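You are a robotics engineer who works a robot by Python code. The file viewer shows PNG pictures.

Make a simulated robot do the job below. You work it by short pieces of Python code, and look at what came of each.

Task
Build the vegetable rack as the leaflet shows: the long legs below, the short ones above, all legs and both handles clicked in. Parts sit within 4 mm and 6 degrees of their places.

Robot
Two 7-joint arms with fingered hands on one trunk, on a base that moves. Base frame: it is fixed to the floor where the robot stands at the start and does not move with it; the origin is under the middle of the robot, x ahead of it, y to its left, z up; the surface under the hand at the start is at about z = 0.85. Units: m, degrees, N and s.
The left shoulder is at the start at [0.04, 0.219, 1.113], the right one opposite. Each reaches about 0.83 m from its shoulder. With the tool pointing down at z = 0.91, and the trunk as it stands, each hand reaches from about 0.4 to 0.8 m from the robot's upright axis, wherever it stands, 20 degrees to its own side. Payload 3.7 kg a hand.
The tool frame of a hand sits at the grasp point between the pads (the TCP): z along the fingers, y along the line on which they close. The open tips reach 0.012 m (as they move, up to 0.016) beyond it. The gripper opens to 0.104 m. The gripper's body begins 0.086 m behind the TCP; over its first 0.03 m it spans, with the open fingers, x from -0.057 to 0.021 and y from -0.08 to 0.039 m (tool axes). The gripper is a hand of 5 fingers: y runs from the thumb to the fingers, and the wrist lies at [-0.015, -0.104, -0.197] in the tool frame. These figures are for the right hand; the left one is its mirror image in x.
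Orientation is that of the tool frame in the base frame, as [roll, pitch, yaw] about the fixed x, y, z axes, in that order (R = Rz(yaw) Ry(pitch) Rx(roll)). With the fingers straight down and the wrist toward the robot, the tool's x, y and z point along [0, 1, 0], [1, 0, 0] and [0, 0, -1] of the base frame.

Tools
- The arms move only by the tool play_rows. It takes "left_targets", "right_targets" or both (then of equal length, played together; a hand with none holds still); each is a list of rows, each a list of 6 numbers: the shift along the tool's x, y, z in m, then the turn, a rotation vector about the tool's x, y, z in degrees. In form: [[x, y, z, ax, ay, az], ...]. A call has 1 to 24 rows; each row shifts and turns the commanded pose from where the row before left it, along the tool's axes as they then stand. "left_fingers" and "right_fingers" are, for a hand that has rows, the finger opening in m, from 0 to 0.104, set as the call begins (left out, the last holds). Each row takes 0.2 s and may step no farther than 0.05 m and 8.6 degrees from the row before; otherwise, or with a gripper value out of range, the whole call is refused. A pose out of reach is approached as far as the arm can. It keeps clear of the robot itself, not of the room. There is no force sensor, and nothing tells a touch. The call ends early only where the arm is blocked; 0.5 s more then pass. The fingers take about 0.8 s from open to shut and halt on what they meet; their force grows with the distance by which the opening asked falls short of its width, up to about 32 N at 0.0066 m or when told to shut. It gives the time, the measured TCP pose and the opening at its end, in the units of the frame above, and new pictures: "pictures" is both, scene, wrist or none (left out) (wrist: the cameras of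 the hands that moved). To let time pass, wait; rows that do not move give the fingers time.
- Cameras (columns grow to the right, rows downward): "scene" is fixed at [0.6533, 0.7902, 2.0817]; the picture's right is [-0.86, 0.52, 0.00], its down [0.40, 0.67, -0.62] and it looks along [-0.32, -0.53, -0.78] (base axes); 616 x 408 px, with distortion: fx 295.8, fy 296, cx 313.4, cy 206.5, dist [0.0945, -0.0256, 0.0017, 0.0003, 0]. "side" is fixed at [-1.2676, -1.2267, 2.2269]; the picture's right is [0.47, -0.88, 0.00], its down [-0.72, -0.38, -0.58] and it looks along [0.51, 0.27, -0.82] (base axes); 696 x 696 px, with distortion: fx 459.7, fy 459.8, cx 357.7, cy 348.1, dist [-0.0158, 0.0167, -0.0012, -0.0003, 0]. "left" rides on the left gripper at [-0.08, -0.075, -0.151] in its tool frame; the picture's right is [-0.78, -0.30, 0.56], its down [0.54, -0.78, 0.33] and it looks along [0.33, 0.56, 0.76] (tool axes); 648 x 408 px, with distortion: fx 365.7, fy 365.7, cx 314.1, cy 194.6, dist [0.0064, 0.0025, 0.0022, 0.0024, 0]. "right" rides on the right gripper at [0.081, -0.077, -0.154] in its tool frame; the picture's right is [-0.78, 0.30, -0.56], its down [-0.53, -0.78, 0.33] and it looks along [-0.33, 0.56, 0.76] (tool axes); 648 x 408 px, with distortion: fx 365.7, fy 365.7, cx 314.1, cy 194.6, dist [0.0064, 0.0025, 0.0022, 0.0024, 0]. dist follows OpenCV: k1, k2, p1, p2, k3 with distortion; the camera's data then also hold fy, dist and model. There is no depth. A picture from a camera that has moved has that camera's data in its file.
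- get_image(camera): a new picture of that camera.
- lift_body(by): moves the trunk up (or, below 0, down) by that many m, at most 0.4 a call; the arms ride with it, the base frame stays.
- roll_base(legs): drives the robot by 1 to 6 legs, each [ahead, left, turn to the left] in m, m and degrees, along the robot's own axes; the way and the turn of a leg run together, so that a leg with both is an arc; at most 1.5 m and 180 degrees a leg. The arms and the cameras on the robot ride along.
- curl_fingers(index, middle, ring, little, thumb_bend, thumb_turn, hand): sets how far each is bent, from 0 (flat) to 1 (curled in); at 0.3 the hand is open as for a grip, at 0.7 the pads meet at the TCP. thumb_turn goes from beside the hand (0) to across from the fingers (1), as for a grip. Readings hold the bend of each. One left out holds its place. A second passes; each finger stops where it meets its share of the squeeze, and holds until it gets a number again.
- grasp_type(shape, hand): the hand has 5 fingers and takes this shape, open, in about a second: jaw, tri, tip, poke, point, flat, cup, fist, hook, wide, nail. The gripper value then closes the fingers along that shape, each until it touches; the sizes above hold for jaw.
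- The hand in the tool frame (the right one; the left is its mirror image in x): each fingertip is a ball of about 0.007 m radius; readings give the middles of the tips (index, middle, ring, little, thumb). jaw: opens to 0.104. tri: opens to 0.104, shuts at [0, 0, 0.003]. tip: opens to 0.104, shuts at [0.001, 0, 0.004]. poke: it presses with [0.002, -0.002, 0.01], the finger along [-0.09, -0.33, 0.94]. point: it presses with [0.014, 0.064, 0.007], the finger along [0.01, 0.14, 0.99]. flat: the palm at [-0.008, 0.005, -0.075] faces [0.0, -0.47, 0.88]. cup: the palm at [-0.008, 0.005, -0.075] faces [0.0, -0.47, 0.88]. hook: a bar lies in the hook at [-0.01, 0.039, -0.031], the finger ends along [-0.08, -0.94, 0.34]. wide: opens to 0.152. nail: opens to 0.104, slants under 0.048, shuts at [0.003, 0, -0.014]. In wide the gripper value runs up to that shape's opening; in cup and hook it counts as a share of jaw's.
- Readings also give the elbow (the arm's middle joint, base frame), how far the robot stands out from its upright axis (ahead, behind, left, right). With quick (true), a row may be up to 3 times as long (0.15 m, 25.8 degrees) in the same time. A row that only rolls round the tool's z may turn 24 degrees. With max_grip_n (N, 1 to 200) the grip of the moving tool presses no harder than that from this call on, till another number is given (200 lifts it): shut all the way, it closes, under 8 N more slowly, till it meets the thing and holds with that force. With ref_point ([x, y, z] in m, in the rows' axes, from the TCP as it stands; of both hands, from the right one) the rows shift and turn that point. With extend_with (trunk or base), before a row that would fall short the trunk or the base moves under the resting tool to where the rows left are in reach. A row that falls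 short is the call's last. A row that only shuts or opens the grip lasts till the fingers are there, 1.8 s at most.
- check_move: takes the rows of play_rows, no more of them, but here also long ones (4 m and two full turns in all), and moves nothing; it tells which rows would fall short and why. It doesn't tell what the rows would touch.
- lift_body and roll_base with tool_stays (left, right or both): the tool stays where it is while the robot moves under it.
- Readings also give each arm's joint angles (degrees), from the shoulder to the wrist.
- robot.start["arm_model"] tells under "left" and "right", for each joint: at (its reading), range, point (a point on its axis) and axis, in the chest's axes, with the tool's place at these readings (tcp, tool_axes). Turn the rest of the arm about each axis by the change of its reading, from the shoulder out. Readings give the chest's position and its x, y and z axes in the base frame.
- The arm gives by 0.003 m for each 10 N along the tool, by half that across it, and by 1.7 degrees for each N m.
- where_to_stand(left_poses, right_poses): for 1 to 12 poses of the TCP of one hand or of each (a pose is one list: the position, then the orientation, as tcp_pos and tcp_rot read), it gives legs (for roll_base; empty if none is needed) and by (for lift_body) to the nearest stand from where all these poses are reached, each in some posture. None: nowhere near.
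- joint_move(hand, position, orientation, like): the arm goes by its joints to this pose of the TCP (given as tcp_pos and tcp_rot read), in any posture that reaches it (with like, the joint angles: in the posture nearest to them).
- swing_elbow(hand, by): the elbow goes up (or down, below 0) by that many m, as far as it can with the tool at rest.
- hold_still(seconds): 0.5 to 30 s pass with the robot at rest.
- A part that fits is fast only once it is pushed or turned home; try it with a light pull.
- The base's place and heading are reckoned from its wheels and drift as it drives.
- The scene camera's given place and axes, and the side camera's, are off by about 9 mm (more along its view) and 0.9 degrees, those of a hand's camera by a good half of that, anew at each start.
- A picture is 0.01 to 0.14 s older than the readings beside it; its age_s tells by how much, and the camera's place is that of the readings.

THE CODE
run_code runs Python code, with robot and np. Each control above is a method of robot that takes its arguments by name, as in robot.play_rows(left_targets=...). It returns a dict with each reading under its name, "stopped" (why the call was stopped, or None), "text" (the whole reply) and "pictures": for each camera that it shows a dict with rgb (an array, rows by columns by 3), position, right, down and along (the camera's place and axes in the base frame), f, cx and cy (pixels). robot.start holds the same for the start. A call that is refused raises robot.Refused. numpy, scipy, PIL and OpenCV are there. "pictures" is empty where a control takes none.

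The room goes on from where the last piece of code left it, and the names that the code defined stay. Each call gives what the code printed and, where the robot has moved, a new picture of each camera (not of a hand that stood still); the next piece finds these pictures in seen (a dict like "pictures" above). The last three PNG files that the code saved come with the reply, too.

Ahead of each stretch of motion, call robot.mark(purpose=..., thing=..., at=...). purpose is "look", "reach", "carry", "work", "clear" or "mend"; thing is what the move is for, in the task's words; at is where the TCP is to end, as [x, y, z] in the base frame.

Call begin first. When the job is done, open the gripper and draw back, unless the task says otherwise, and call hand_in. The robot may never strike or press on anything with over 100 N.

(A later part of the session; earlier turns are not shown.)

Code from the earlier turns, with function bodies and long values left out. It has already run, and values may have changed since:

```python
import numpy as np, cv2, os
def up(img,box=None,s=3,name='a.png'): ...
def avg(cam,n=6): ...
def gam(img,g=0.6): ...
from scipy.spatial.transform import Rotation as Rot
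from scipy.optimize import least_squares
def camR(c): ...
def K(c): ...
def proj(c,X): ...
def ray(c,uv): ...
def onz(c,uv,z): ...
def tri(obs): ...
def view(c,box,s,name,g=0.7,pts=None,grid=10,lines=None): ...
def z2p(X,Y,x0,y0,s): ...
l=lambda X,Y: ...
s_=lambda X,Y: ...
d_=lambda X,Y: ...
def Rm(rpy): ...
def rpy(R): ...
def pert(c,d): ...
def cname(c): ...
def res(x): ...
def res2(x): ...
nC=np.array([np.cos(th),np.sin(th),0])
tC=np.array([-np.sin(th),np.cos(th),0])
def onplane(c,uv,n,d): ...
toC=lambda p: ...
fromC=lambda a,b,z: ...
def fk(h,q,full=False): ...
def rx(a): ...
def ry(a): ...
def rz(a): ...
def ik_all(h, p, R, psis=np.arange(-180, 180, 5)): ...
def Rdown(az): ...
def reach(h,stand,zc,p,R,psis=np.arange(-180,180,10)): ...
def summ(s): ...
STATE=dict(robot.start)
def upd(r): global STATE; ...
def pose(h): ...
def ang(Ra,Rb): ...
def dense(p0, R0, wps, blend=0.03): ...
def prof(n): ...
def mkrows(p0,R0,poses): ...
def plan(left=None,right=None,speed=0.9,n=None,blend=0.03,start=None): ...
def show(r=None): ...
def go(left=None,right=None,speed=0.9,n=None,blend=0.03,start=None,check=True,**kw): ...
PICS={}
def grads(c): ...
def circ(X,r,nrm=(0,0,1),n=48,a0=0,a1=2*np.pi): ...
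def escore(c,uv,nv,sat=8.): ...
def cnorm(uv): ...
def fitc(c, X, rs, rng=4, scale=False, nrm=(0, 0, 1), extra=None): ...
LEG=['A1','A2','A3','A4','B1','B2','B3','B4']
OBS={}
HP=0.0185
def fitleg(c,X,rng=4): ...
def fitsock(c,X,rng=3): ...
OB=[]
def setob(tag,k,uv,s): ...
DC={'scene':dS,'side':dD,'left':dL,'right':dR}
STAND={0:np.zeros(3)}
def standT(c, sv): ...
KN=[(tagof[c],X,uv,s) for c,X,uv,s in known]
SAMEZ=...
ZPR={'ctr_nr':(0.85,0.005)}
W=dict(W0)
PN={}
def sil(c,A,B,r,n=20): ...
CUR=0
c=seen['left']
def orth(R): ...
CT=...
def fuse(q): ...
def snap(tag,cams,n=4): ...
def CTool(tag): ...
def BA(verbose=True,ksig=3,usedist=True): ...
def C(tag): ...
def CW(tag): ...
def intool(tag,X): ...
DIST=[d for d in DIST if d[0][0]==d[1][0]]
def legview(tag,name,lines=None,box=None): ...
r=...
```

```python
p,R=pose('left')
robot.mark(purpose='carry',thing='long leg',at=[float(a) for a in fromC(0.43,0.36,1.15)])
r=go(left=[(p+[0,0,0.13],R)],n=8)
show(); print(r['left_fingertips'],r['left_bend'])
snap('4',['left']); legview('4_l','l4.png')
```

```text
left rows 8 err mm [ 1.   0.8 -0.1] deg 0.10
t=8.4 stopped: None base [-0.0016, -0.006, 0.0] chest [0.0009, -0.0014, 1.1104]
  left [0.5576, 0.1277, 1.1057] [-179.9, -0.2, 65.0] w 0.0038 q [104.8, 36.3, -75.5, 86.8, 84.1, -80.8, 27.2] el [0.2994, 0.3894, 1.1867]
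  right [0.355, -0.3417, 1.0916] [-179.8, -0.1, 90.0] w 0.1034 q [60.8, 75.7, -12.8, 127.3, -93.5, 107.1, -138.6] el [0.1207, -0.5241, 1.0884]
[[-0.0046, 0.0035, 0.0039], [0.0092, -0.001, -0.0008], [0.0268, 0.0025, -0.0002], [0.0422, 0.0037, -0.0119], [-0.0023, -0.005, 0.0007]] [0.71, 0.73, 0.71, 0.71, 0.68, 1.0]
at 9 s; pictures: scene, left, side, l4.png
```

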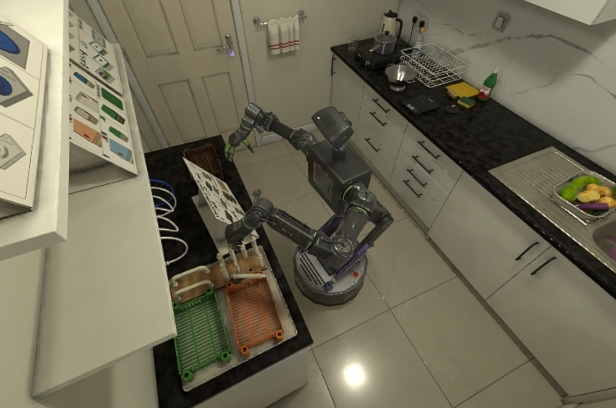

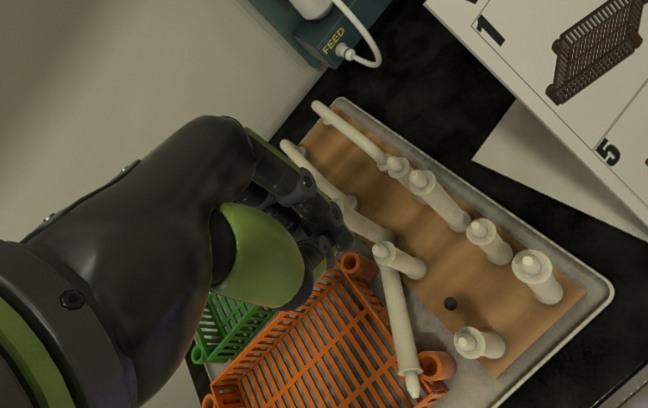

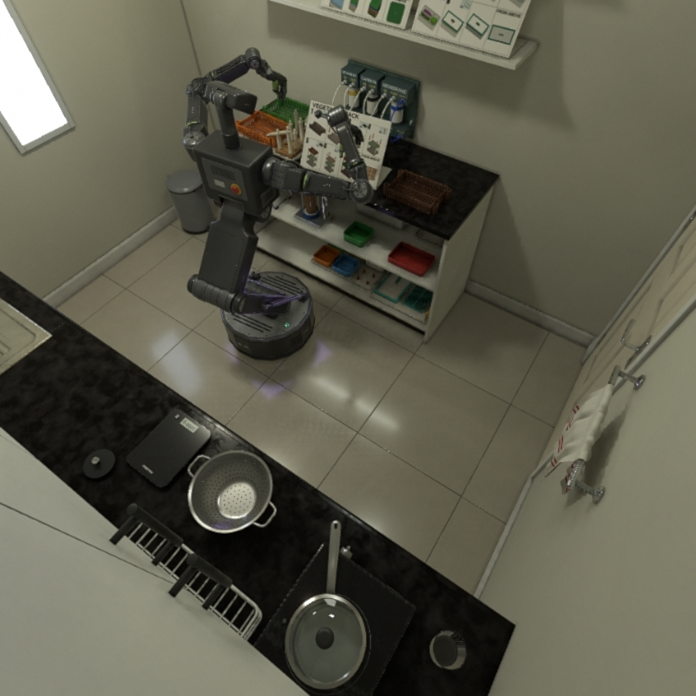

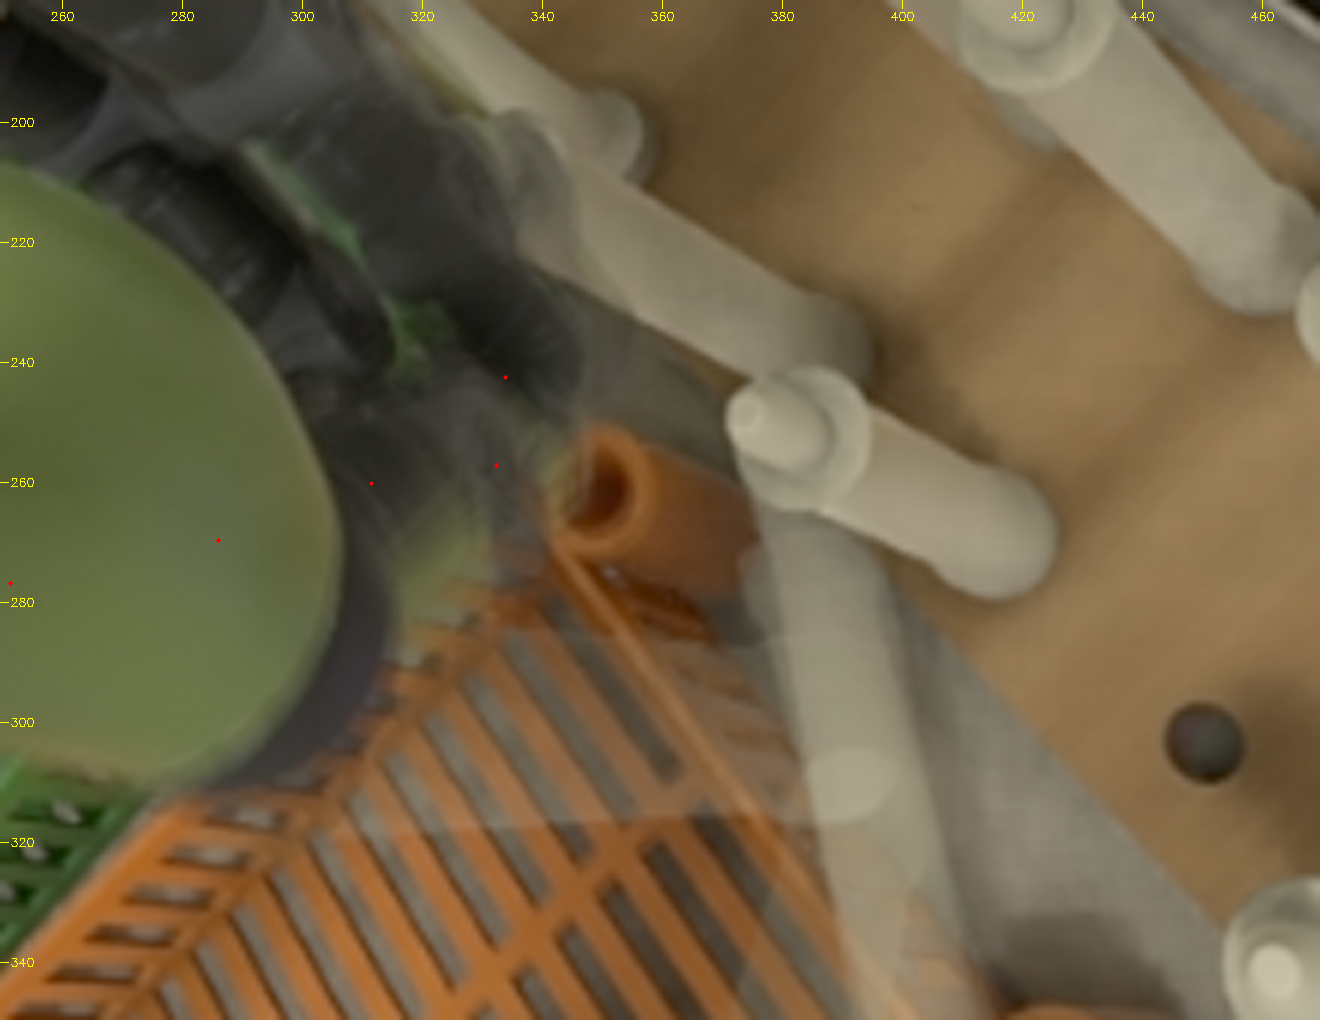

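```python
first=dict(seen)
snap('5',['left','scene','side'])
view(C('5_l'),(300,200,520,408),6,'l.png',grid=20)
view(C('5_s'),(200,230,290,320),12,'s.png')
view(C('5_sd'),(255,100,310,165),16,'d.png')
```

```text
at 9 s; pictures: l.png, s.png, d.png
```

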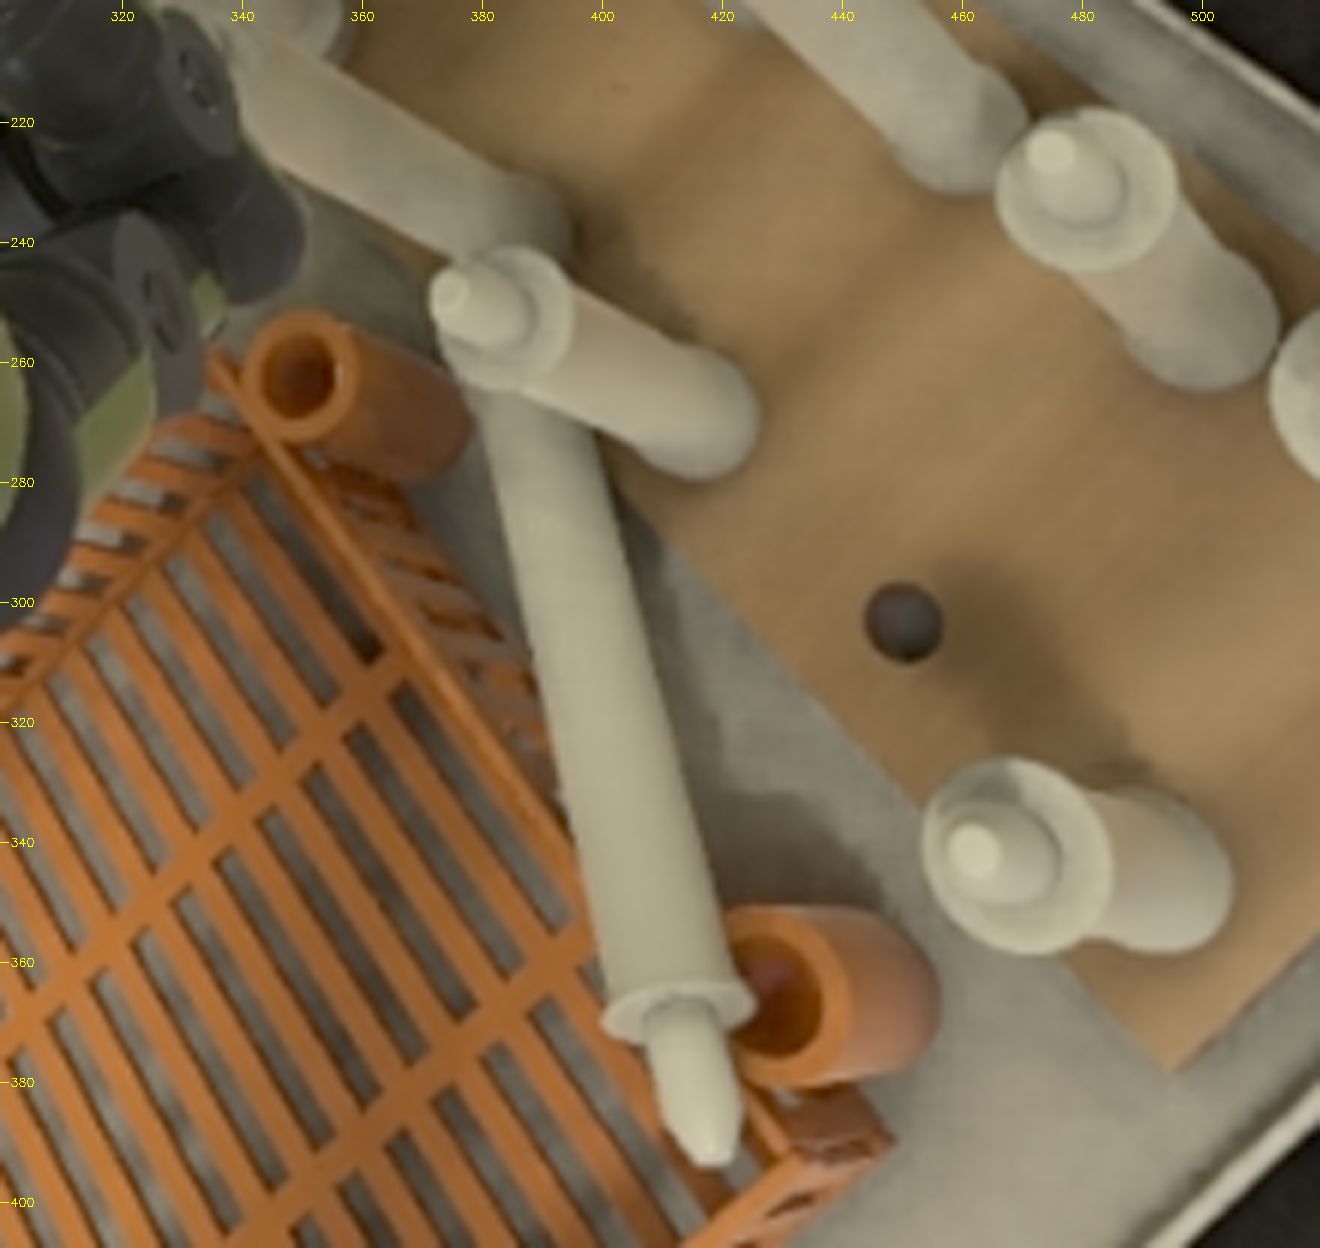

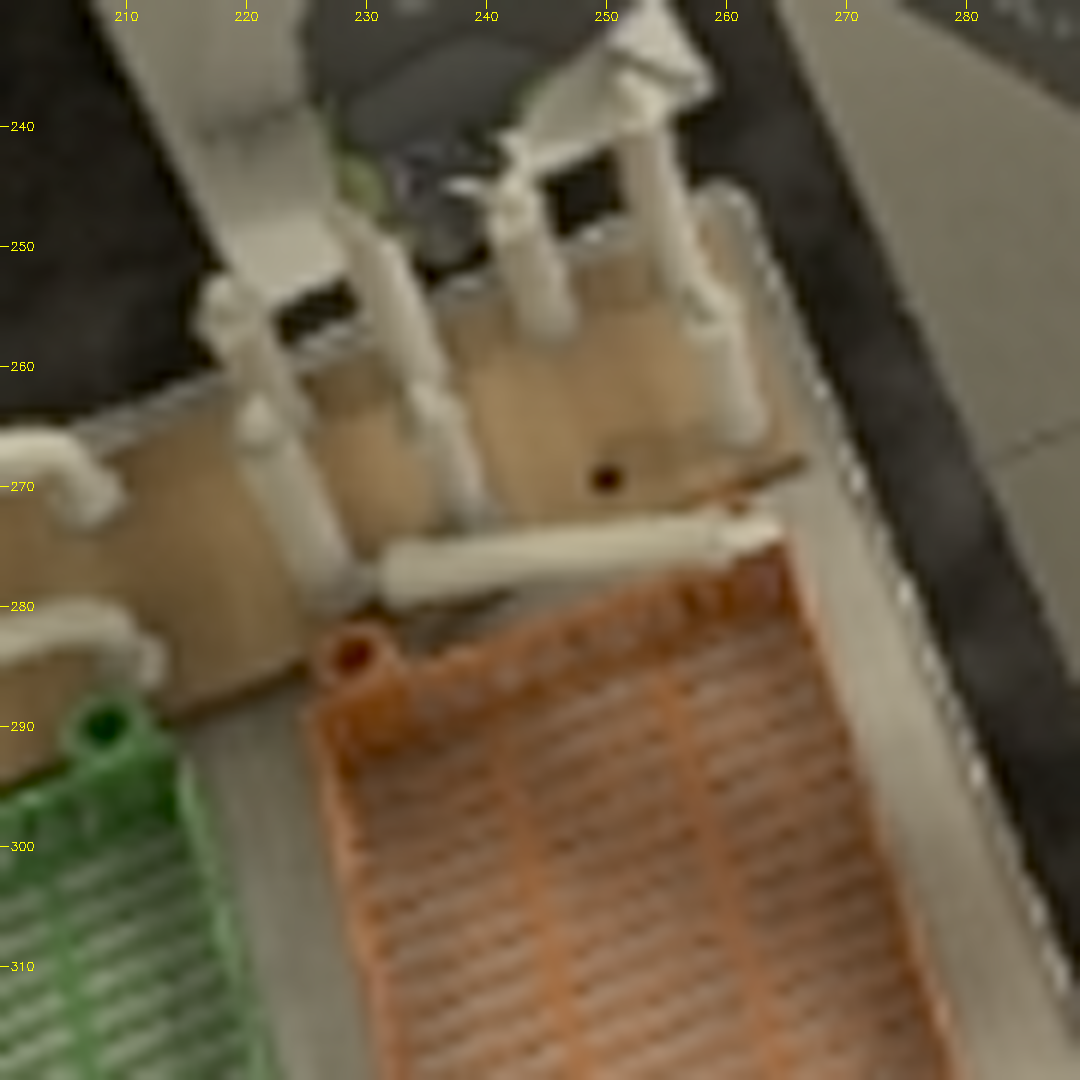

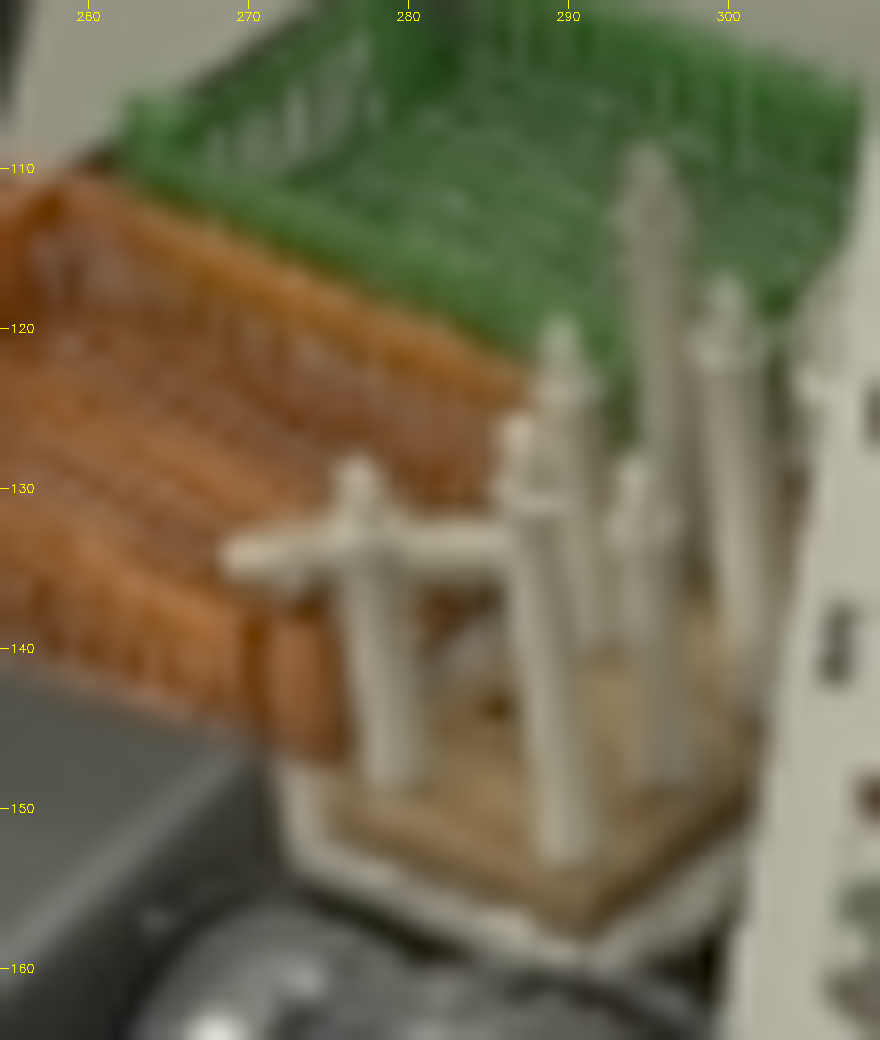

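```python
c=C('5_l'); lines=[]
for k in ['A1','A2','A3','B1','B3','O_fr','O_nr']:
    f=fitleg(c,W[k],3) if k in LEG else fitsock(c,W[k],3); lines+=f['lines']; print(k,f['d'].round(1),round(f['score'],2))
    if k in LEG: setob('5_l',k,f['uv'],0.3)
setob('5_l','hole',z2p(904,622,300,200,6),0.3); setob('5_s','hole',z2p(607,479,200,230,12),0.3); W['hole']=W['B2']*[1,1,0]+[0,0,0.872]
o=BA(); print('hole',W['hole'],W['B2'])
cl,cs,cd=CW('5_l'),C('5_s'),C('5_sd')
tip,e=tri([(cl,z2p(713,1155,300,200,6)),(cs,z2p(778,527,200,230,12)),(cd,z2p(227,553,255,100,16))]); print(tip,toC(tip),e)
col,e=tri([(cl,z2p(678,1010,300,200,6)),(cs,z2p(722,538,200,230,12))]); print(col,toC(col),e)
def legmodel(c,A,d,L,part=(0,1),ends=(0,1)):
    # A: centre of the outer face of one collar, d: unit axis toward the other end
    out=sil(c,A+d*(0.004+part[0]*(L-0.008)),A+d*(0.004+part[1]*(L-0.008)),0.0094)
    for e_,(P,s) in enumerate(((A,-1),(A+d*L,1))):
        if e_ in ends: out+=[proj(c,circ(P,0.0112,d)),proj(c,circ(P+s*d*HP,0.003,d))]+sil(c,P,P+s*d*0.010,0.006,5)
    return out
def rs_(v):
    A=v[:3]; d=v[3:]/np.linalg.norm(v[3:]); r=[]
    r+=list(proj(cl,A)[0]-z2p(678,1010,300,200,6))+list(proj(cl,A-d*HP)[0]-z2p(713,1158,300,200,6))
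    r+=list((proj(cs,A-d*HP)[0]-z2p(775,527,200,230,12))/1.5)+list((proj(cs,A+d*0.118)[0]-z2p(393,577,200,230,12))/1.0)
    u=proj(cl,[A,A+d*0.12]); t=(u[1]-u[0])/np.linalg.norm(u[1]-u[0]); q=z2p(543,440,300,200,6)-u[0]; r.append(t[0]*q[1]-t[1]*q[0])
    r.append((np.linalg.norm(v[3:])-1)*100); return r
so=least_squares(rs_,np.r_[col,0.9,-0.3,-0.3]); FA=so.x[:3]; FD=so.x[3:]/np.linalg.norm(so.x[3:]); print(so.fun.round(1))
for s in (-HP,0,0.02,0.04,0.06,0.08,0.12,0.12+HP): print(s,toC(FA+FD*s))
print('dir',toC(FD))
view(cl,(300,200,520,408),6,'l.png',grid=20,lines=legmodel(cl,FA,FD,0.12)+lines)
view(cs,(200,230,290,320),12,'s.png',lines=legmodel(cs,FA,FD,0.12))
print('rim',toC(onz(cl,[z2p(215,360,300,200,6),z2p(560,850,300,200,6),z2p(790,1155,300,200,6)],W['O_nr'][2])),toC(W['O_nr']),toC(W['O_fr']))
```

```text
A1 [ 0.  -1.4] 1.84
A2 [ 0.2 -1.1] 1.76
A3 [-0.  -0.8] 1.34
B1 [ 0.2 -1. ] 1.74
B3 [ 0.3 -1. ] 1.63
O_fr [1.4 1.3] 1.85
O_nr [2.1 3. ] 1.6
left [ -4.5   4.9 -10.9] [ 0.04 -0.4  -0.3 ] +- [1.6 1.3 2. ] [0.19 0.18 0.25]
right [ 0.2 -1.1 -7.2] [ 0.05  0.11 -0.05] +- [1.9 2.  3.3] [0.32 0.31 0.36]
0_l 18 rms 0.19 worst O_fr [-0.5  0.3] pose noise [-0.5 -0.3 -0. ] [-0.02  0.04 -0.01]
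0_r 3 rms 0.11 worst leafTR [ 0.1 -0.1] pose noise [-0.   0.   0.1] [-0.01 -0.   -0.  ]
1_l 9 rms 0.11 worst A1 [-0.2 -0.2] pose noise [ 0.5 -0.1 -0.2] [-0.    0.02  0.01]
2_l 5 rms 0.12 worst A3 [-0.3  0. ] pose noise [0.1 0.  0.2] [-0.04 -0.08  0.01]
5_l 6 rms 0.07 worst A3 [ 0.1 -0.1] pose noise [-0.2  0.3 -0.1] [ 0.04  0.01 -0.  ]
hole [0.5573 0.1292 0.8694] [0.5569 0.1295 1.0098]
[0.5198 0.2028 0.919 ] [0.494  0.2595 0.919 ] [array([0.1, 1.8]), array([-0.4, -0.1]), array([-0.1,  0.1])]
[0.5369 0.1932 0.9111] [0.512  0.2518 0.9111] [array([0.6, 1.2]), array([-0.2,  0. ])]
[ 0.2  1.  -0.2 -1.  -0.4  0.2  0.7 -0.5  0.2  0. ]
-0.0185 [0.4957 0.2592 0.9165]
0 [0.5121 0.2515 0.9125]
0.02 [0.5297 0.2432 0.9082]
0.04 [0.5474 0.2349 0.9038]
0.06 [0.5651 0.2266 0.8995]
0.08 [0.5827 0.2183 0.8951]
0.12 [0.6181 0.2017 0.8864]
0.13849999999999998 [0.6344 0.194  0.8824]
dir [ 0.8833 -0.4153 -0.2175]
rim [[0.6535 0.2459 0.9019]
 [0.544  0.2532 0.9019]
 [0.4909 0.2548 0.9019]] [0.5108 0.2407 0.9019] [0.6407 0.2349 0.9019]
at 9 s; pictures: l.png, s.png
```

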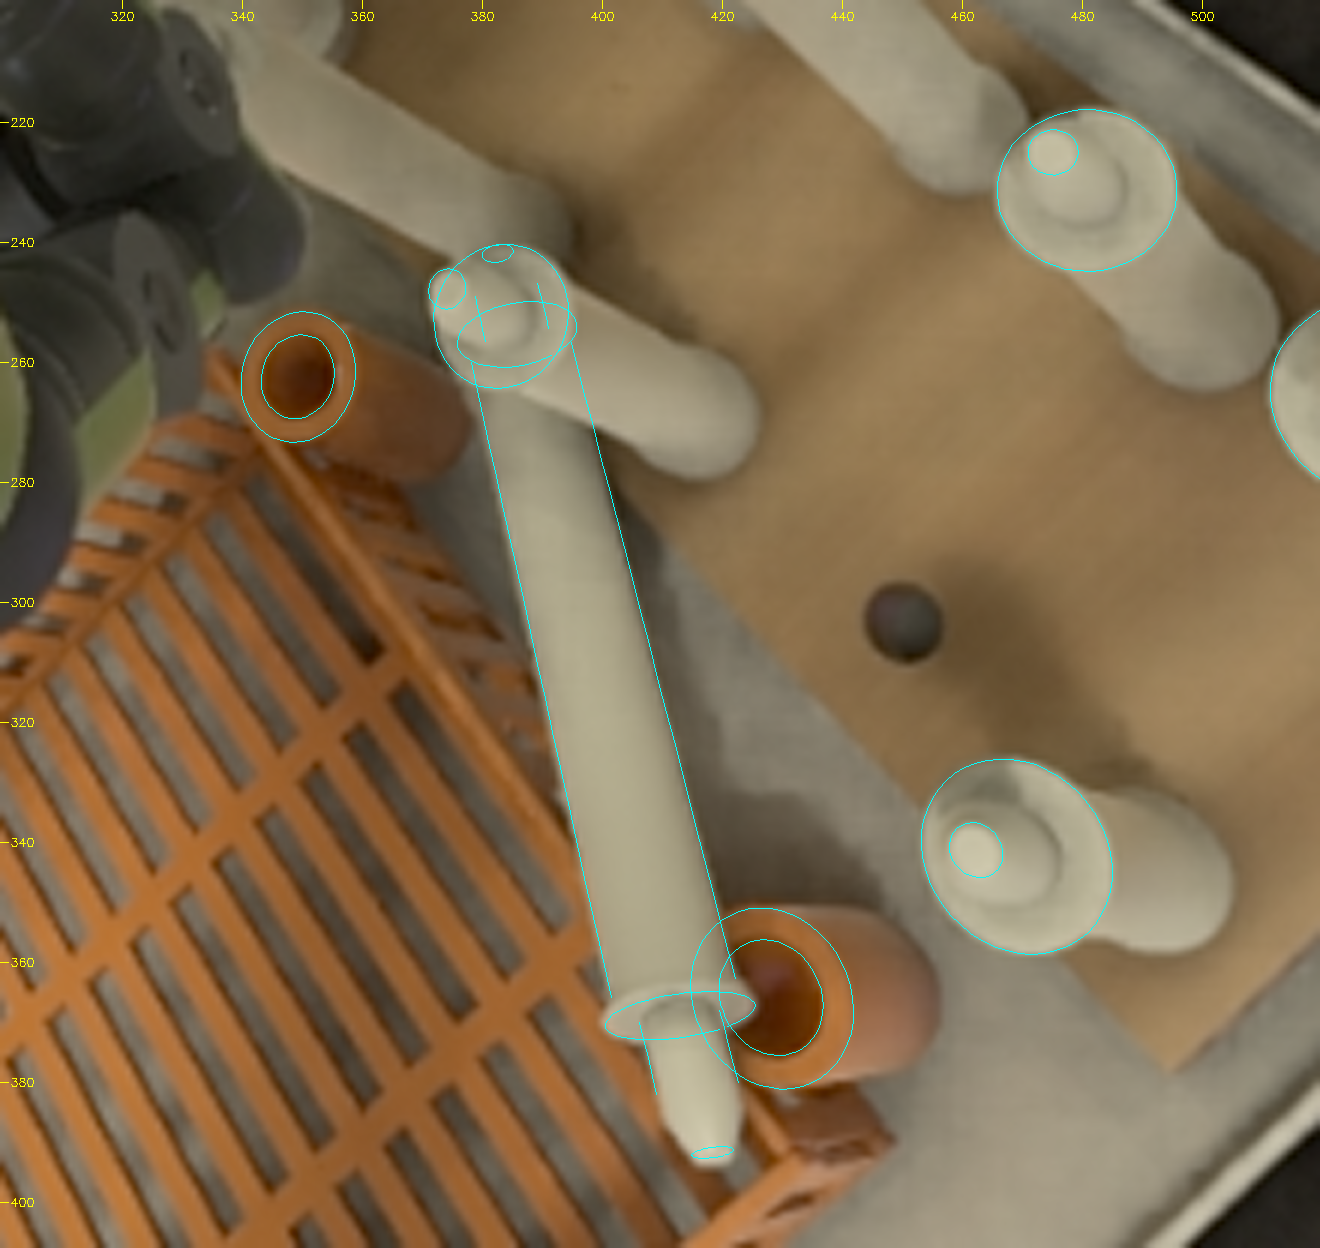

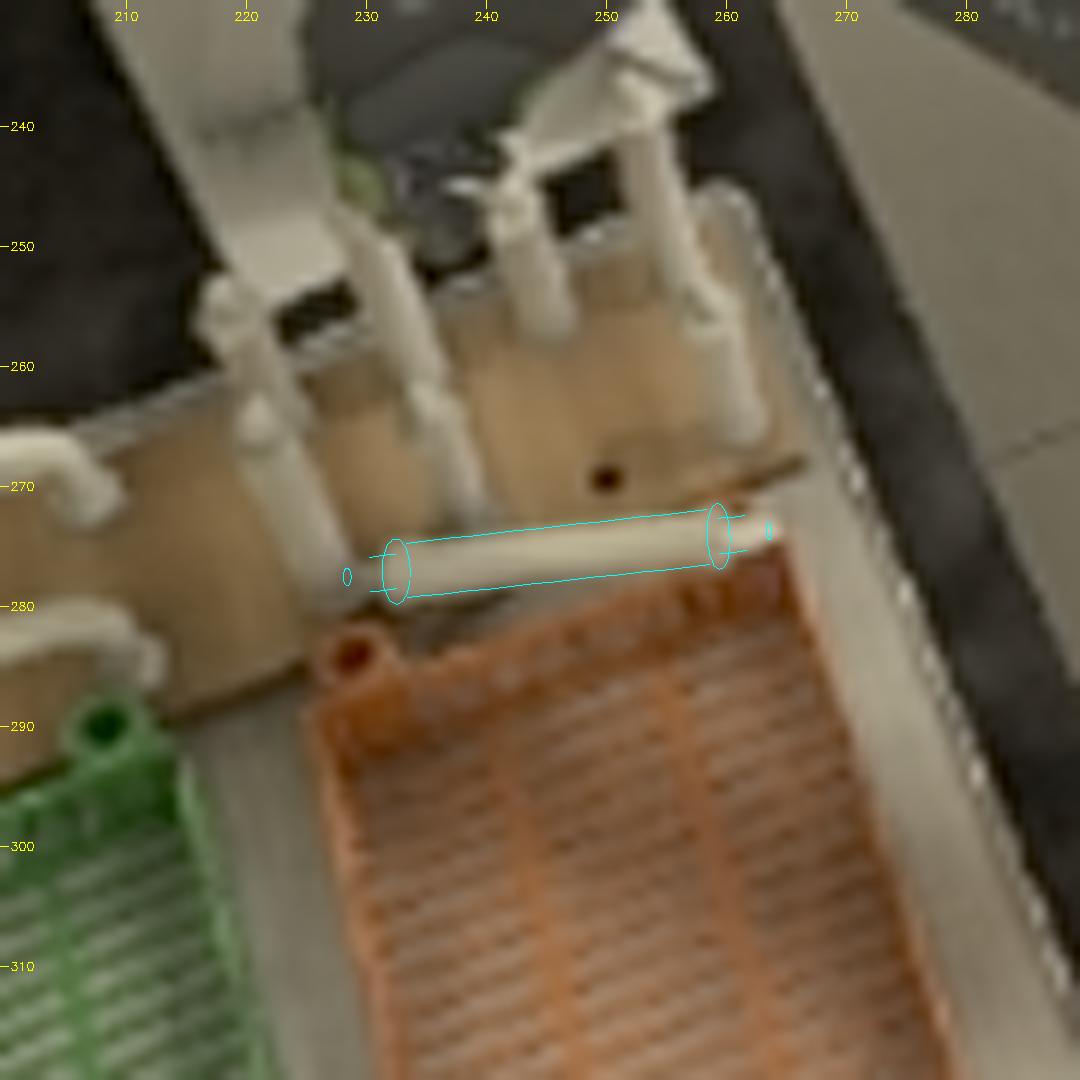

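```python
HP=0.0195
ct=CTool('1_l')
for nm_,uv in(('open PIP',z2p(243,150,240,120,5)),('open DIP',z2p(345,195,240,120,5)),('42 PIP',z2p(370,208,200,100,4)),('42 DIP',z2p(470,312,200,100,4)),('shut DIP',z2p(468,145,250,180,6))):
    print(nm_,onplane(ct,[uv],np.array([1.,0,0]),-0.014)[0])
for nm_,uv in(('open IP',z2p(600,1100,240,120,5)),('42 IP',z2p(590,825,200,100,4)),('shut IP',z2p(518,565,250,180,6))):
    print(nm_,[onplane(ct,[uv],np.array([1.,0,0]),x_)[0] for x_ in(-0.008,-0.012)])
view(CTool('1_l'),(150,90,400,360),5,'l.png',grid=20,g=0.5)
view(CTool('3_l'),(150,90,400,360),5,'l3.png',grid=20,g=0.5)
view(C('1_s'),(215,195,285,265),14,'s.png')
```

```text
open PIP [-0.014   0.0459 -0.0303]
open DIP [-0.014   0.0516 -0.0088]
42 PIP [-0.014   0.0467 -0.0266]
42 DIP [-0.014   0.0377 -0.0072]
shut DIP [-0.014   0.0193 -0.0068]
open IP [array([-0.008 , -0.0509, -0.0137]), array([-0.012 , -0.0528, -0.0222])]
42 IP [array([-0.008 , -0.0362, -0.0141]), array([-0.012 , -0.039 , -0.0225])]
shut IP [array([-0.008 , -0.0205, -0.0138]), array([-0.012 , -0.0242, -0.0223])]
at 9 s; pictures: l.png, l3.png, s.png
```

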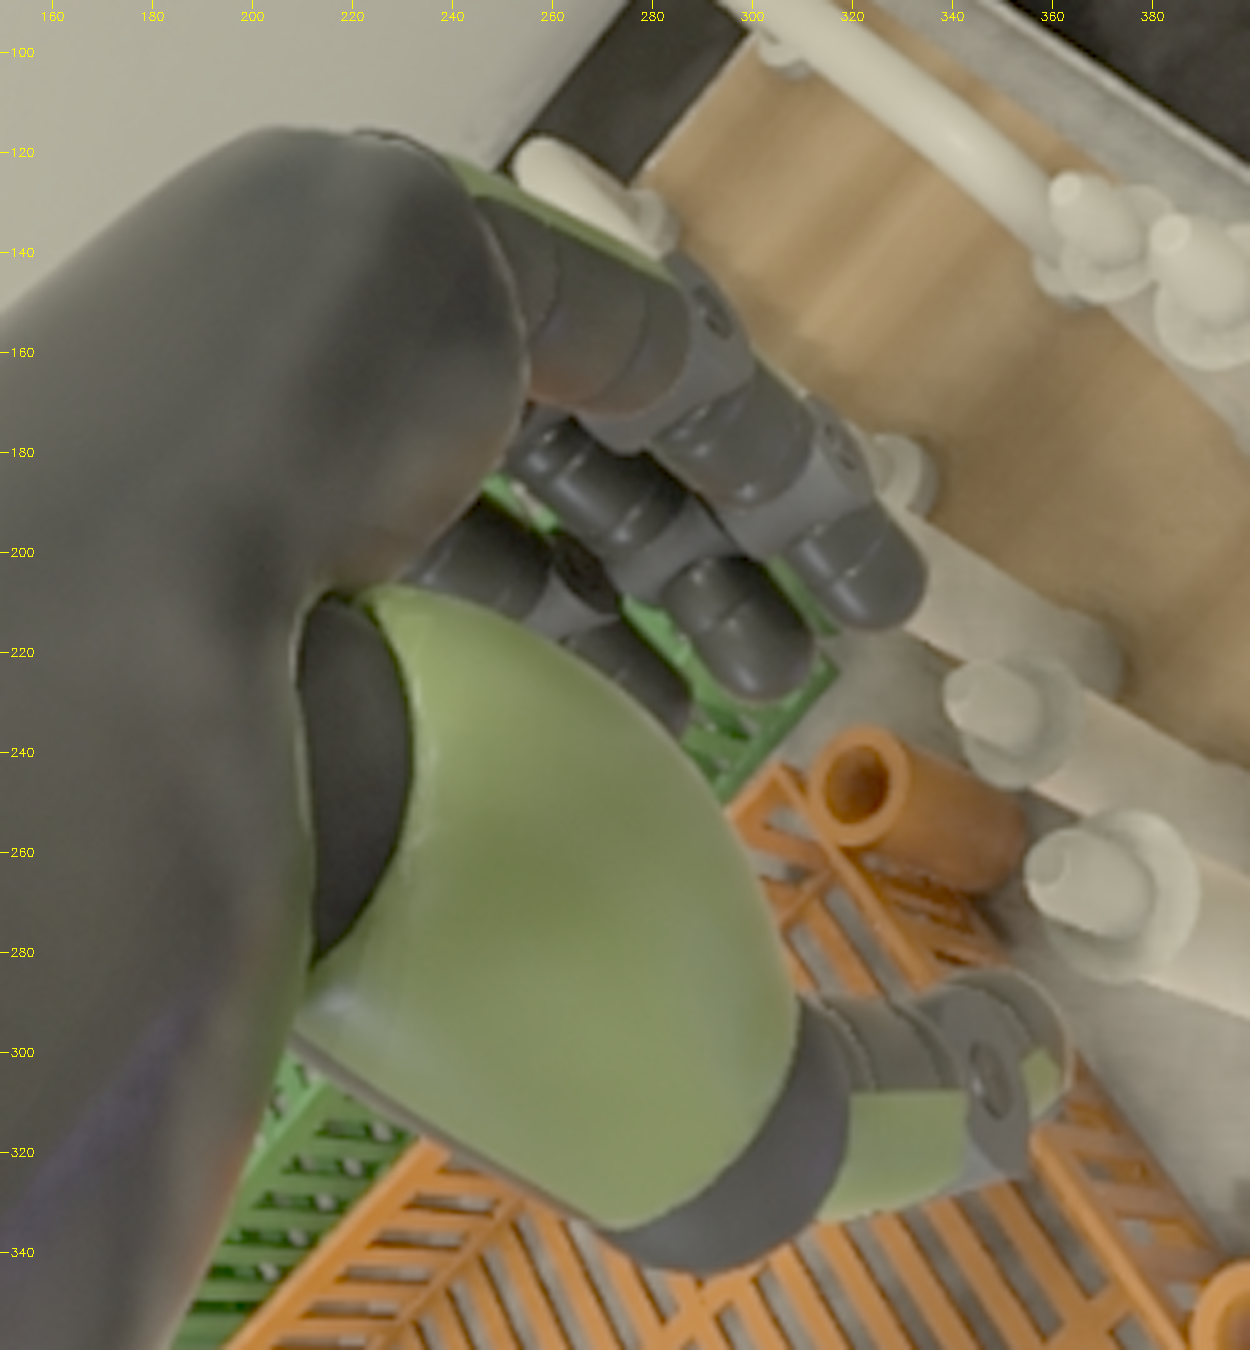

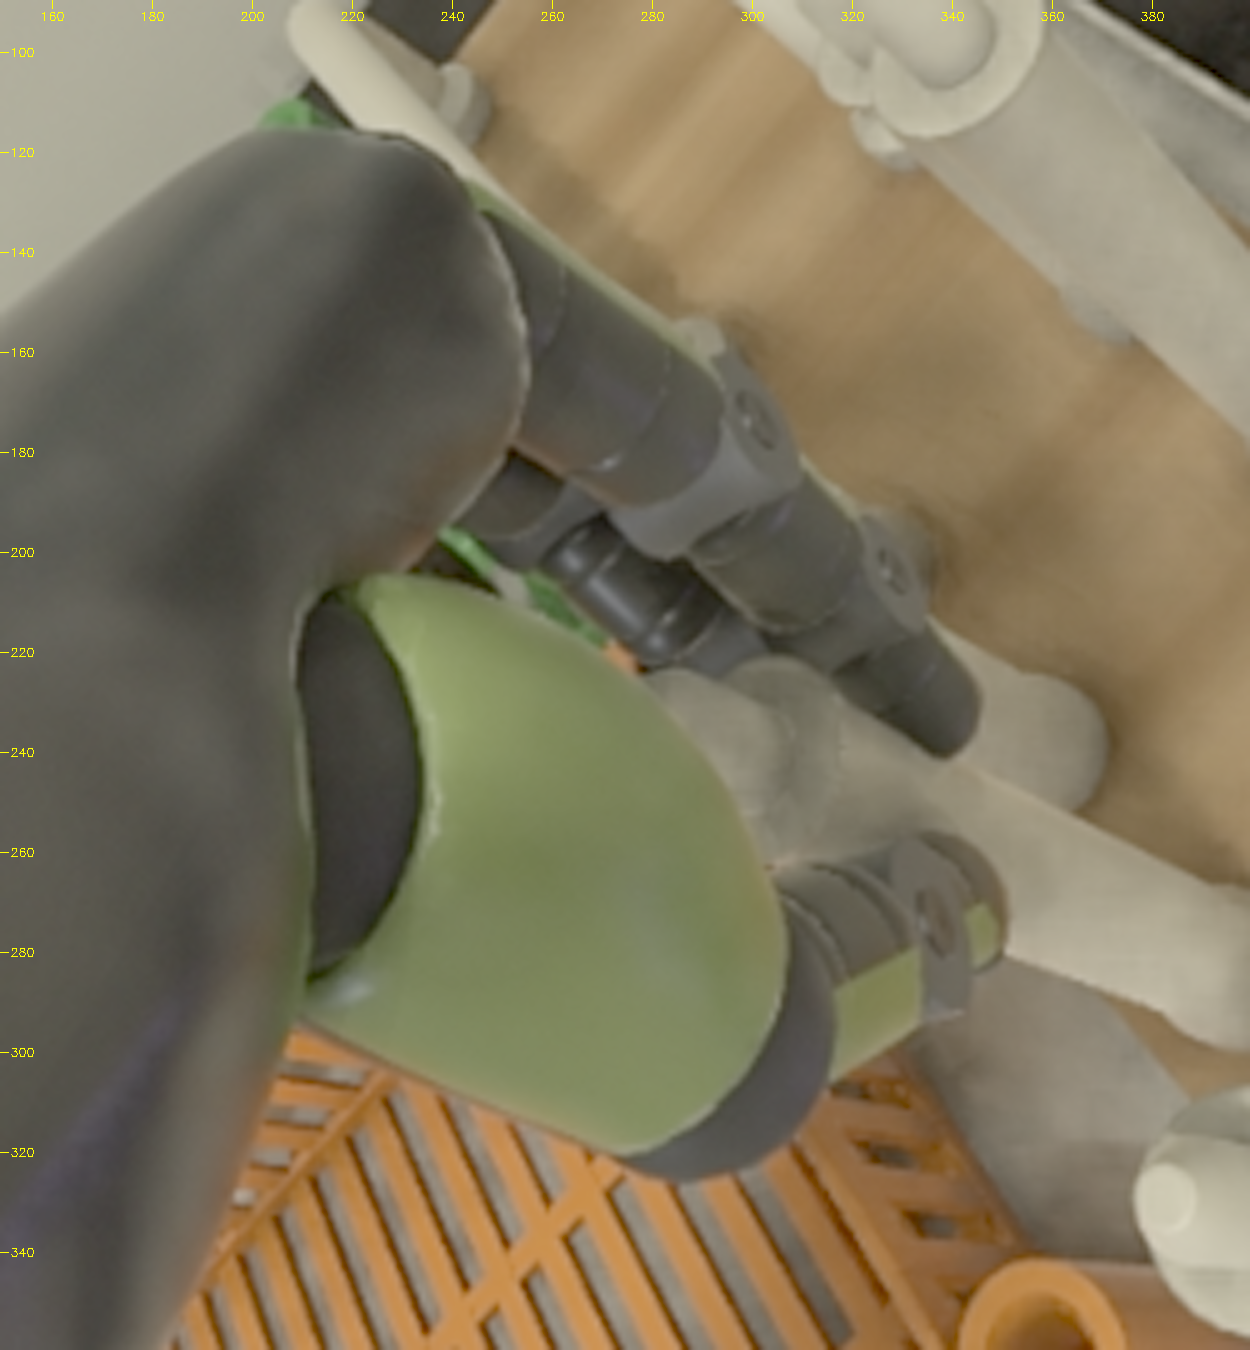

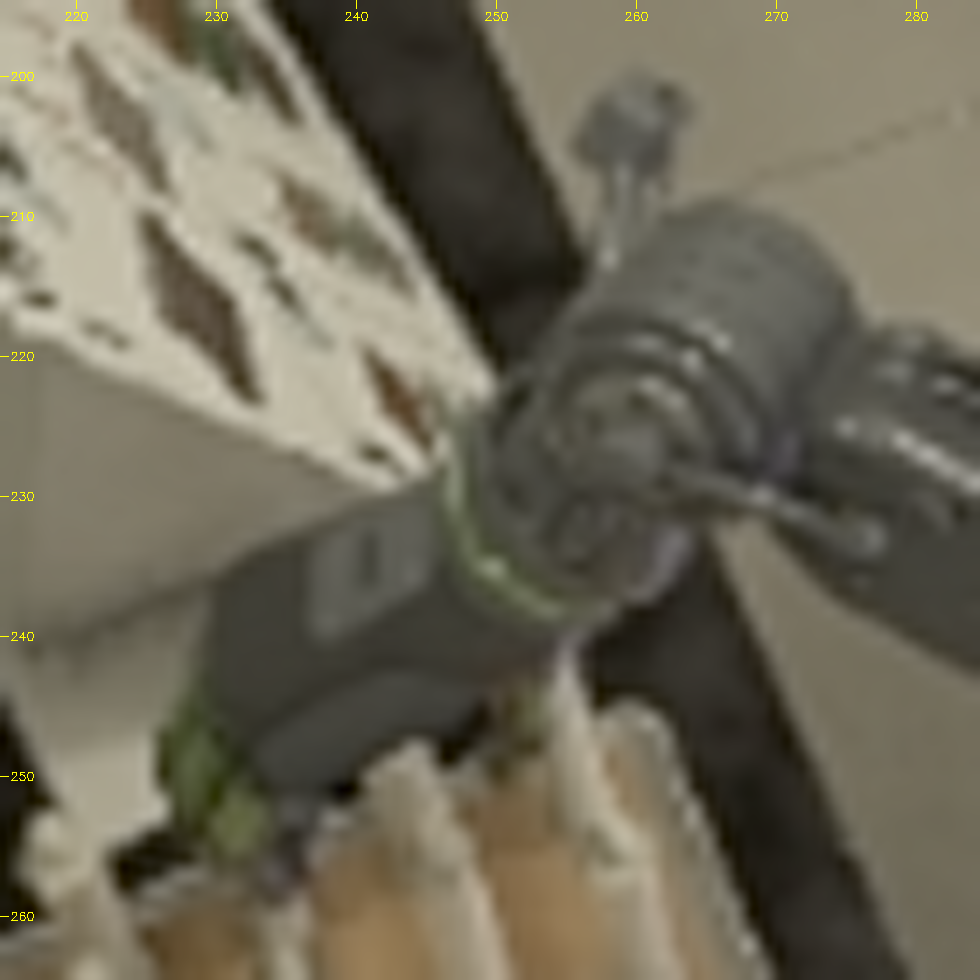

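```python
RC=np.array([nC,tC,[0,0,1.]]).T   # counter frame -> base
def caps(w,h='left'):
    yt=w/2+0.008; out=[]
    for x0,x1,z0,nm_ in((-0.0057,-0.010,0.004,'i'),(0.011,0.010,0.004,'m'),(0.027,0.030,0.0005,'r'),(0.042,0.049,-0.011,'l')):
        T=np.array([x0,yt,z0]); D_=np.array([x0+(x1-x0)*.2,yt+0.007,z0-0.015]); Pp=np.array([(x0+x1)/2,0.0245+0.66*yt,-0.033+min(z0,0)*0.7]); M=np.array([x1,0.026,-0.075])
        out+=[(nm_,T,D_,0.007),(nm_,D_,Pp,0.008),(nm_,Pp,M,0.009),('p'+nm_,M,np.array([x1*0.8+0.003,-0.03,-0.12]),0.012)]
    out+=[('t',np.array([0,-yt,0.003]),np.array([0,-yt-0.004,-0.02]),0.008),('t',np.array([0,-yt-0.004,-0.02]),np.array([0,-0.045,-0.085]),0.013)]
    out+=[('wrist',np.array([0.015,-0.045,-0.12]),np.array([0.015,-0.104,-0.197]),0.04),('cam',np.array([-0.08,-0.075,-0.151]),np.array([-0.085,-0.085,-0.165]),0.025)]
    if h=='right': out=[(n_,a*[-1,1,1],b*[-1,1,1],r_) for n_,a,b,r_ in out]
    return out
def hand_pts(p,R,w,h):
    N=[];P=[];Rr=[]
    for n_,a,b,r_ in caps(w,h):
        for u in np.linspace(0,1,8): N.append(n_);P.append(p+R@(a+(b-a)*u));Rr.append(r_)
    return np.array(N),np.array(P),np.array(Rr)
def d_leg(P,X):
    r=np.linalg.norm(P[:,:2]-X[:2],axis=1); z=P[:,2]
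    f=lambda rad,z0,z1:np.hypot(np.maximum(r-rad,0),np.maximum(np.maximum(z0-z,z-z1),0))
    return np.minimum.reduce([f(0.0094,0.87,X[2]-HP),f(0.0112,X[2]-HP-0.004,X[2]-HP),f(0.006,X[2]-HP,X[2]-0.008),f(0.0035,X[2]-HP,X[2])])
def d_seg(P,a,b):
    u=np.clip((P-a)@(b-a)/((b-a)@(b-a)),0,1); return np.linalg.norm(P-a-u[:,None]*(b-a),axis=1)
def d_leaf(P):
    o=W['leafBL']; a=W['leafBR']-o; b=W['leafTL']-o
    u=np.clip((P-o)@a/(a@a),0,1); v=np.clip((P-o)@b/(b@b),0,1); return np.linalg.norm(P-o-np.outer(u,a)-np.outer(v,b),axis=1)
def clear(p,R,w,h,legs,leaf=True,Wd=None):
    N,P,Rr=hand_pts(p,R,w,h); out={}
    for k in legs:
        d=d_leg(P,(Wd or W)[k])-Rr; out[k]='%.0f%s'%(d.min()*1000,N[d.argmin()])
    if leaf: d=d_leaf(P)-Rr; out['leaf']='%.0f%s'%(d.min()*1000,N[d.argmin()])
    return out
rimA,rimB=onz(cl,[z2p(790,1155,300,200,6),z2p(215,360,300,200,6)],W['O_nr'][2]); sockO=onz(cl,[fitsock(cl,W['O_nr'],5)['uv']],W['O_nr'][2])[0]; print(toC(sockO))
azF=np.degrees(np.arctan2(FD[1],FD[0]))
def fallen_pose(s,beta,phi,depth,FA=FA,FD=FD):
    R=Rdown(np.degrees(np.arctan2(FD[1],FD[0]))-90)@ry(np.radians(phi))@rx(np.radians(beta))
    return FA+FD*s-R@np.array([0,0,0.0035-depth]),R
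for s in(0.016,0.024,0.032):
  for beta in(0,8,16):
    for phi in(-10,-4):
        p,R=fallen_pose(s,beta,phi,0.002)
        T=p+np.array([[-0.0057,0.0155,0.004],[0.011,0.0155,0.004],[0,-0.0165,0.003]])@R.T
        rim=(d_seg(T[2:],rimA-[0,0,.002],rimB-[0,0,.002])-0.002-0.008)[0]
        so_=np.hypot(max(np.linalg.norm(T[0,:2]-sockO[:2])-0.0125,0),T[0,2]-sockO[2])-0.007
        print(s,beta,phi,'thumb-rim %.1f index-sock %.1f'%(rim*1000,so_*1000),clear(p,R,0.034,'left',['B1','B3','B4'],False),'legdir',(R.T@FD).round(2),'z',toC(R[:,2]).round(2))
```

```text
[0.5075 0.2417 0.9019]
0.016 0 -10 thumb-rim 0.7 index-sock -1.3 {'B1': '7i', 'B3': '3pl', 'B4': '41pl'} legdir [ 1.   -0.    0.04] z [-0.16  0.07 -0.98]
0.016 0 -4 thumb-rim 0.6 index-sock -1.9 {'B1': '6i', 'B3': '11pl', 'B4': '50pl'} legdir [ 0.99 -0.    0.15] z [-0.06  0.03 -1.  ]
0.016 8 -10 thumb-rim 2.4 index-sock -3.4 {'B1': '3i', 'B3': '5pl', 'B4': '42pl'} legdir [1.   0.01 0.04] z [-0.1   0.2  -0.98]
0.016 8 -4 thumb-rim 2.4 index-sock -4.1 {'B1': '2i', 'B3': '14pl', 'B4': '52pl'} legdir [0.99 0.02 0.15] z [-0.    0.16 -0.99]
0.016 16 -10 thumb-rim 4.0 index-sock -5.4 {'B1': '-1i', 'B3': '9pl', 'B4': '45pl'} legdir [1.   0.01 0.04] z [-0.03  0.32 -0.95]
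0.016 16 -4 thumb-rim 4.1 index-sock -6.1 {'B1': '-2i', 'B3': '17pl', 'B4': '55pl'} legdir [0.99 0.04 0.14] z [ 0.06  0.28 -0.96]
0.024 0 -10 thumb-rim -2.6 index-sock -0.3 {'B1': '11i', 'B3': '-4pl', 'B4': '33pl'} legdir [ 1.   -0.    0.04] z [-0.16  0.07 -0.98]
0.024 0 -4 thumb-rim -2.6 index-sock -0.5 {'B1': '9i', 'B3': '4pl', 'B4': '42pl'} legdir [ 0.99 -0.    0.15] z [-0.06  0.03 -1.  ]
0.024 8 -10 thumb-rim -0.7 index-sock -1.7 {'B1': '7i', 'B3': '-2pl', 'B4': '34pl'} legdir [1.   0.01 0.04] z [-0.1   0.2  -0.98]
0.024 8 -4 thumb-rim -0.7 index-sock -1.5 {'B1': '5i', 'B3': '6pl', 'B4': '44pl'} legdir [0.99 0.02 0.15] z [-0.    0.16 -0.99]
0.024 16 -10 thumb-rim 1.2 index-sock -2.6 {'B1': '3i', 'B3': '2pl', 'B4': '37pl'} legdir [1.   0.01 0.04] z [-0.03  0.32 -0.95]
0.024 16 -4 thumb-rim 1.3 index-sock -1.9 {'B1': '1i', 'B3': '11pl', 'B4': '47pl'} legdir [0.99 0.04 0.14] z [ 0.06  0.28 -0.96]
0.032 0 -10 thumb-rim -5.5 index-sock 6.2 {'B1': '16i', 'B3': '-11pl', 'B4': '25pl'} legdir [ 1.   -0.    0.04] z [-0.16  0.07 -0.98]
0.032 0 -4 thumb-rim -5.6 index-sock 6.3 {'B1': '13i', 'B3': '-4pl', 'B4': '34pl'} legdir [ 0.99 -0.    0.15] z [-0.06  0.03 -1.  ]
0.032 8 -10 thumb-rim -3.4 index-sock 5.6 {'B1': '12i', 'B3': '-8pl', 'B4': '26pl'} legdir [1.   0.01 0.04] z [-0.1   0.2  -0.98]
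0.032 8 -4 thumb-rim -3.3 index-sock 6.0 {'B1': '10i', 'B3': '-0pl', 'B4': '36pl'} legdir [0.99 0.02 0.15] z [-0.    0.16 -0.99]
0.032 16 -10 thumb-rim -1.2 index-sock 5.3 {'B1': '9i', 'B3': '-2pl', 'B4': '29pl'} legdir [1.   0.01 0.04] z [-0.03  0.32 -0.95]
0.032 16 -4 thumb-rim -1.1 index-sock 6.0 {'B1': '7i', 'B3': '5pl', 'B4': '40pl'} legdir [0.99 0.04 0.14] z [ 0.06  0.28 -0.96]
at 9 s; pictures: none, as the robot has not moved
```

```python
pg,Rg=fallen_pose(0.029,17,-5,0.002)
robot.mark(purpose='mend',thing='fallen long leg',at=[float(a) for a in pg])
wp=[(pg+[0,0,0.15],Rg),(pg+[0,0,0.05],Rg)]
rows,path=plan(left=wp); print(len(rows['left_targets']))
for p,R in path['left'][::2]: print(toC(p),clear(p,R,0.03,'left',['A1','A3','B1','B3','B4']))
print(robot.check_move(**rows)['text'][:400])
r=go(left=wp,left_fingers=0.030); show()
snap('6',['left','scene'])
c=C('6_l'); lines=legmodel(c,FA,FD,0.12)
for k in ['A1','A2','B1']:
    f=fitleg(c,W[k],6); lines+=f['lines']; print(k,f['d'].round(1),round(f['score'],2)); OBS['6_l',k]=f
f=fitsock(c,sockO,6); lines+=f['lines']; print(f['d'])
view(c,(240,20,648,408),3,'l.png',grid=20,lines=lines)
```

```text
17
[0.5398 0.1904 1.1044] {'A1': '113t', 'A3': '101i', 'B1': '122t', 'B3': '120m', 'B4': '108m', 'leaf': '114i'}
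[0.5395 0.1972 1.0979] {'A1': '112i', 'A3': '98i', 'B1': '118t', 'B3': '113m', 'B4': '101r', 'leaf': '112i'}
[0.5392 0.205  1.0904] {'A1': '105i', 'A3': '96i', 'B1': '115t', 'B3': '105m', 'B4': '94r', 'leaf': '113i'}
[0.5388 0.2126 1.0831] {'A1': '100i', 'A3': '96m', 'B1': '106i', 'B3': '98m', 'B4': '88r', 'leaf': '117i'}
[0.5385 0.2204 1.0756] {'A1': '97i', 'A3': '94r', 'B1': '95i', 'B3': '91r', 'B4': '82l', 'leaf': '122l'}
[0.5381 0.2281 1.0682] {'A1': '95i', 'A3': '90r', 'B1': '87i', 'B3': '83r', 'B4': '78l', 'leaf': '118l'}
[0.5377 0.2359 1.0607] {'A1': '94i', 'A3': '84l', 'B1': '80i', 'B3': '77r', 'B4': '78l', 'leaf': '115pl'}
[0.5376 0.2391 1.0065] {'A1': '68m', 'A3': '51l', 'B1': '40i', 'B3': '31l', 'B4': '58l', 'leaf': '114pl'}
[0.5376 0.2391 0.9576] {'A1': '60m', 'A3': '39l', 'B1': '12i', 'B3': '7l', 'B4': '56pl', 'leaf': '118pl'}
every row is in reach
left fingertips at the last pose, as now bent (base frame): [[0.553, 0.18, 0.954], [0.57, 0.176, 0.959], [0.582, 0.162, 0.955], [0.593, 0.149, 0.964], [0.559, 0.177, 0.959]]
left rows 17 err mm [-1.5  2.2  1.4] deg 0.25
t=12.8 stopped: None base [-0.0016, -0.006, 0.0] chest [0.0017, -0.0014, 1.1117]
  left [0.5594, 0.1798, 0.959] [-163.1, 5.1, -31.8] w 0.0302 q [91.0, 20.7, -76.2, 48.5, 101.8, -106.8, -88.7] el [0.3427, 0.3142, 1.1235]
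  right [0.3547, -0.3418, 1.0914] [-179.8, -0.1, 90.0] w 0.1034 q [59.8, 76.4, -12.3, 127.8, -93.4, 106.3, -138.5] el [0.1169, -0.5264, 1.0927]
A1 [ 3.4 -4.3] 0.19
A2 [-3.1  0.5] 0.23
B1 [6.4 1.7] 0.32
[-3.1837  2.1686]
at 13 s; pictures: scene, left, side, l.png
```

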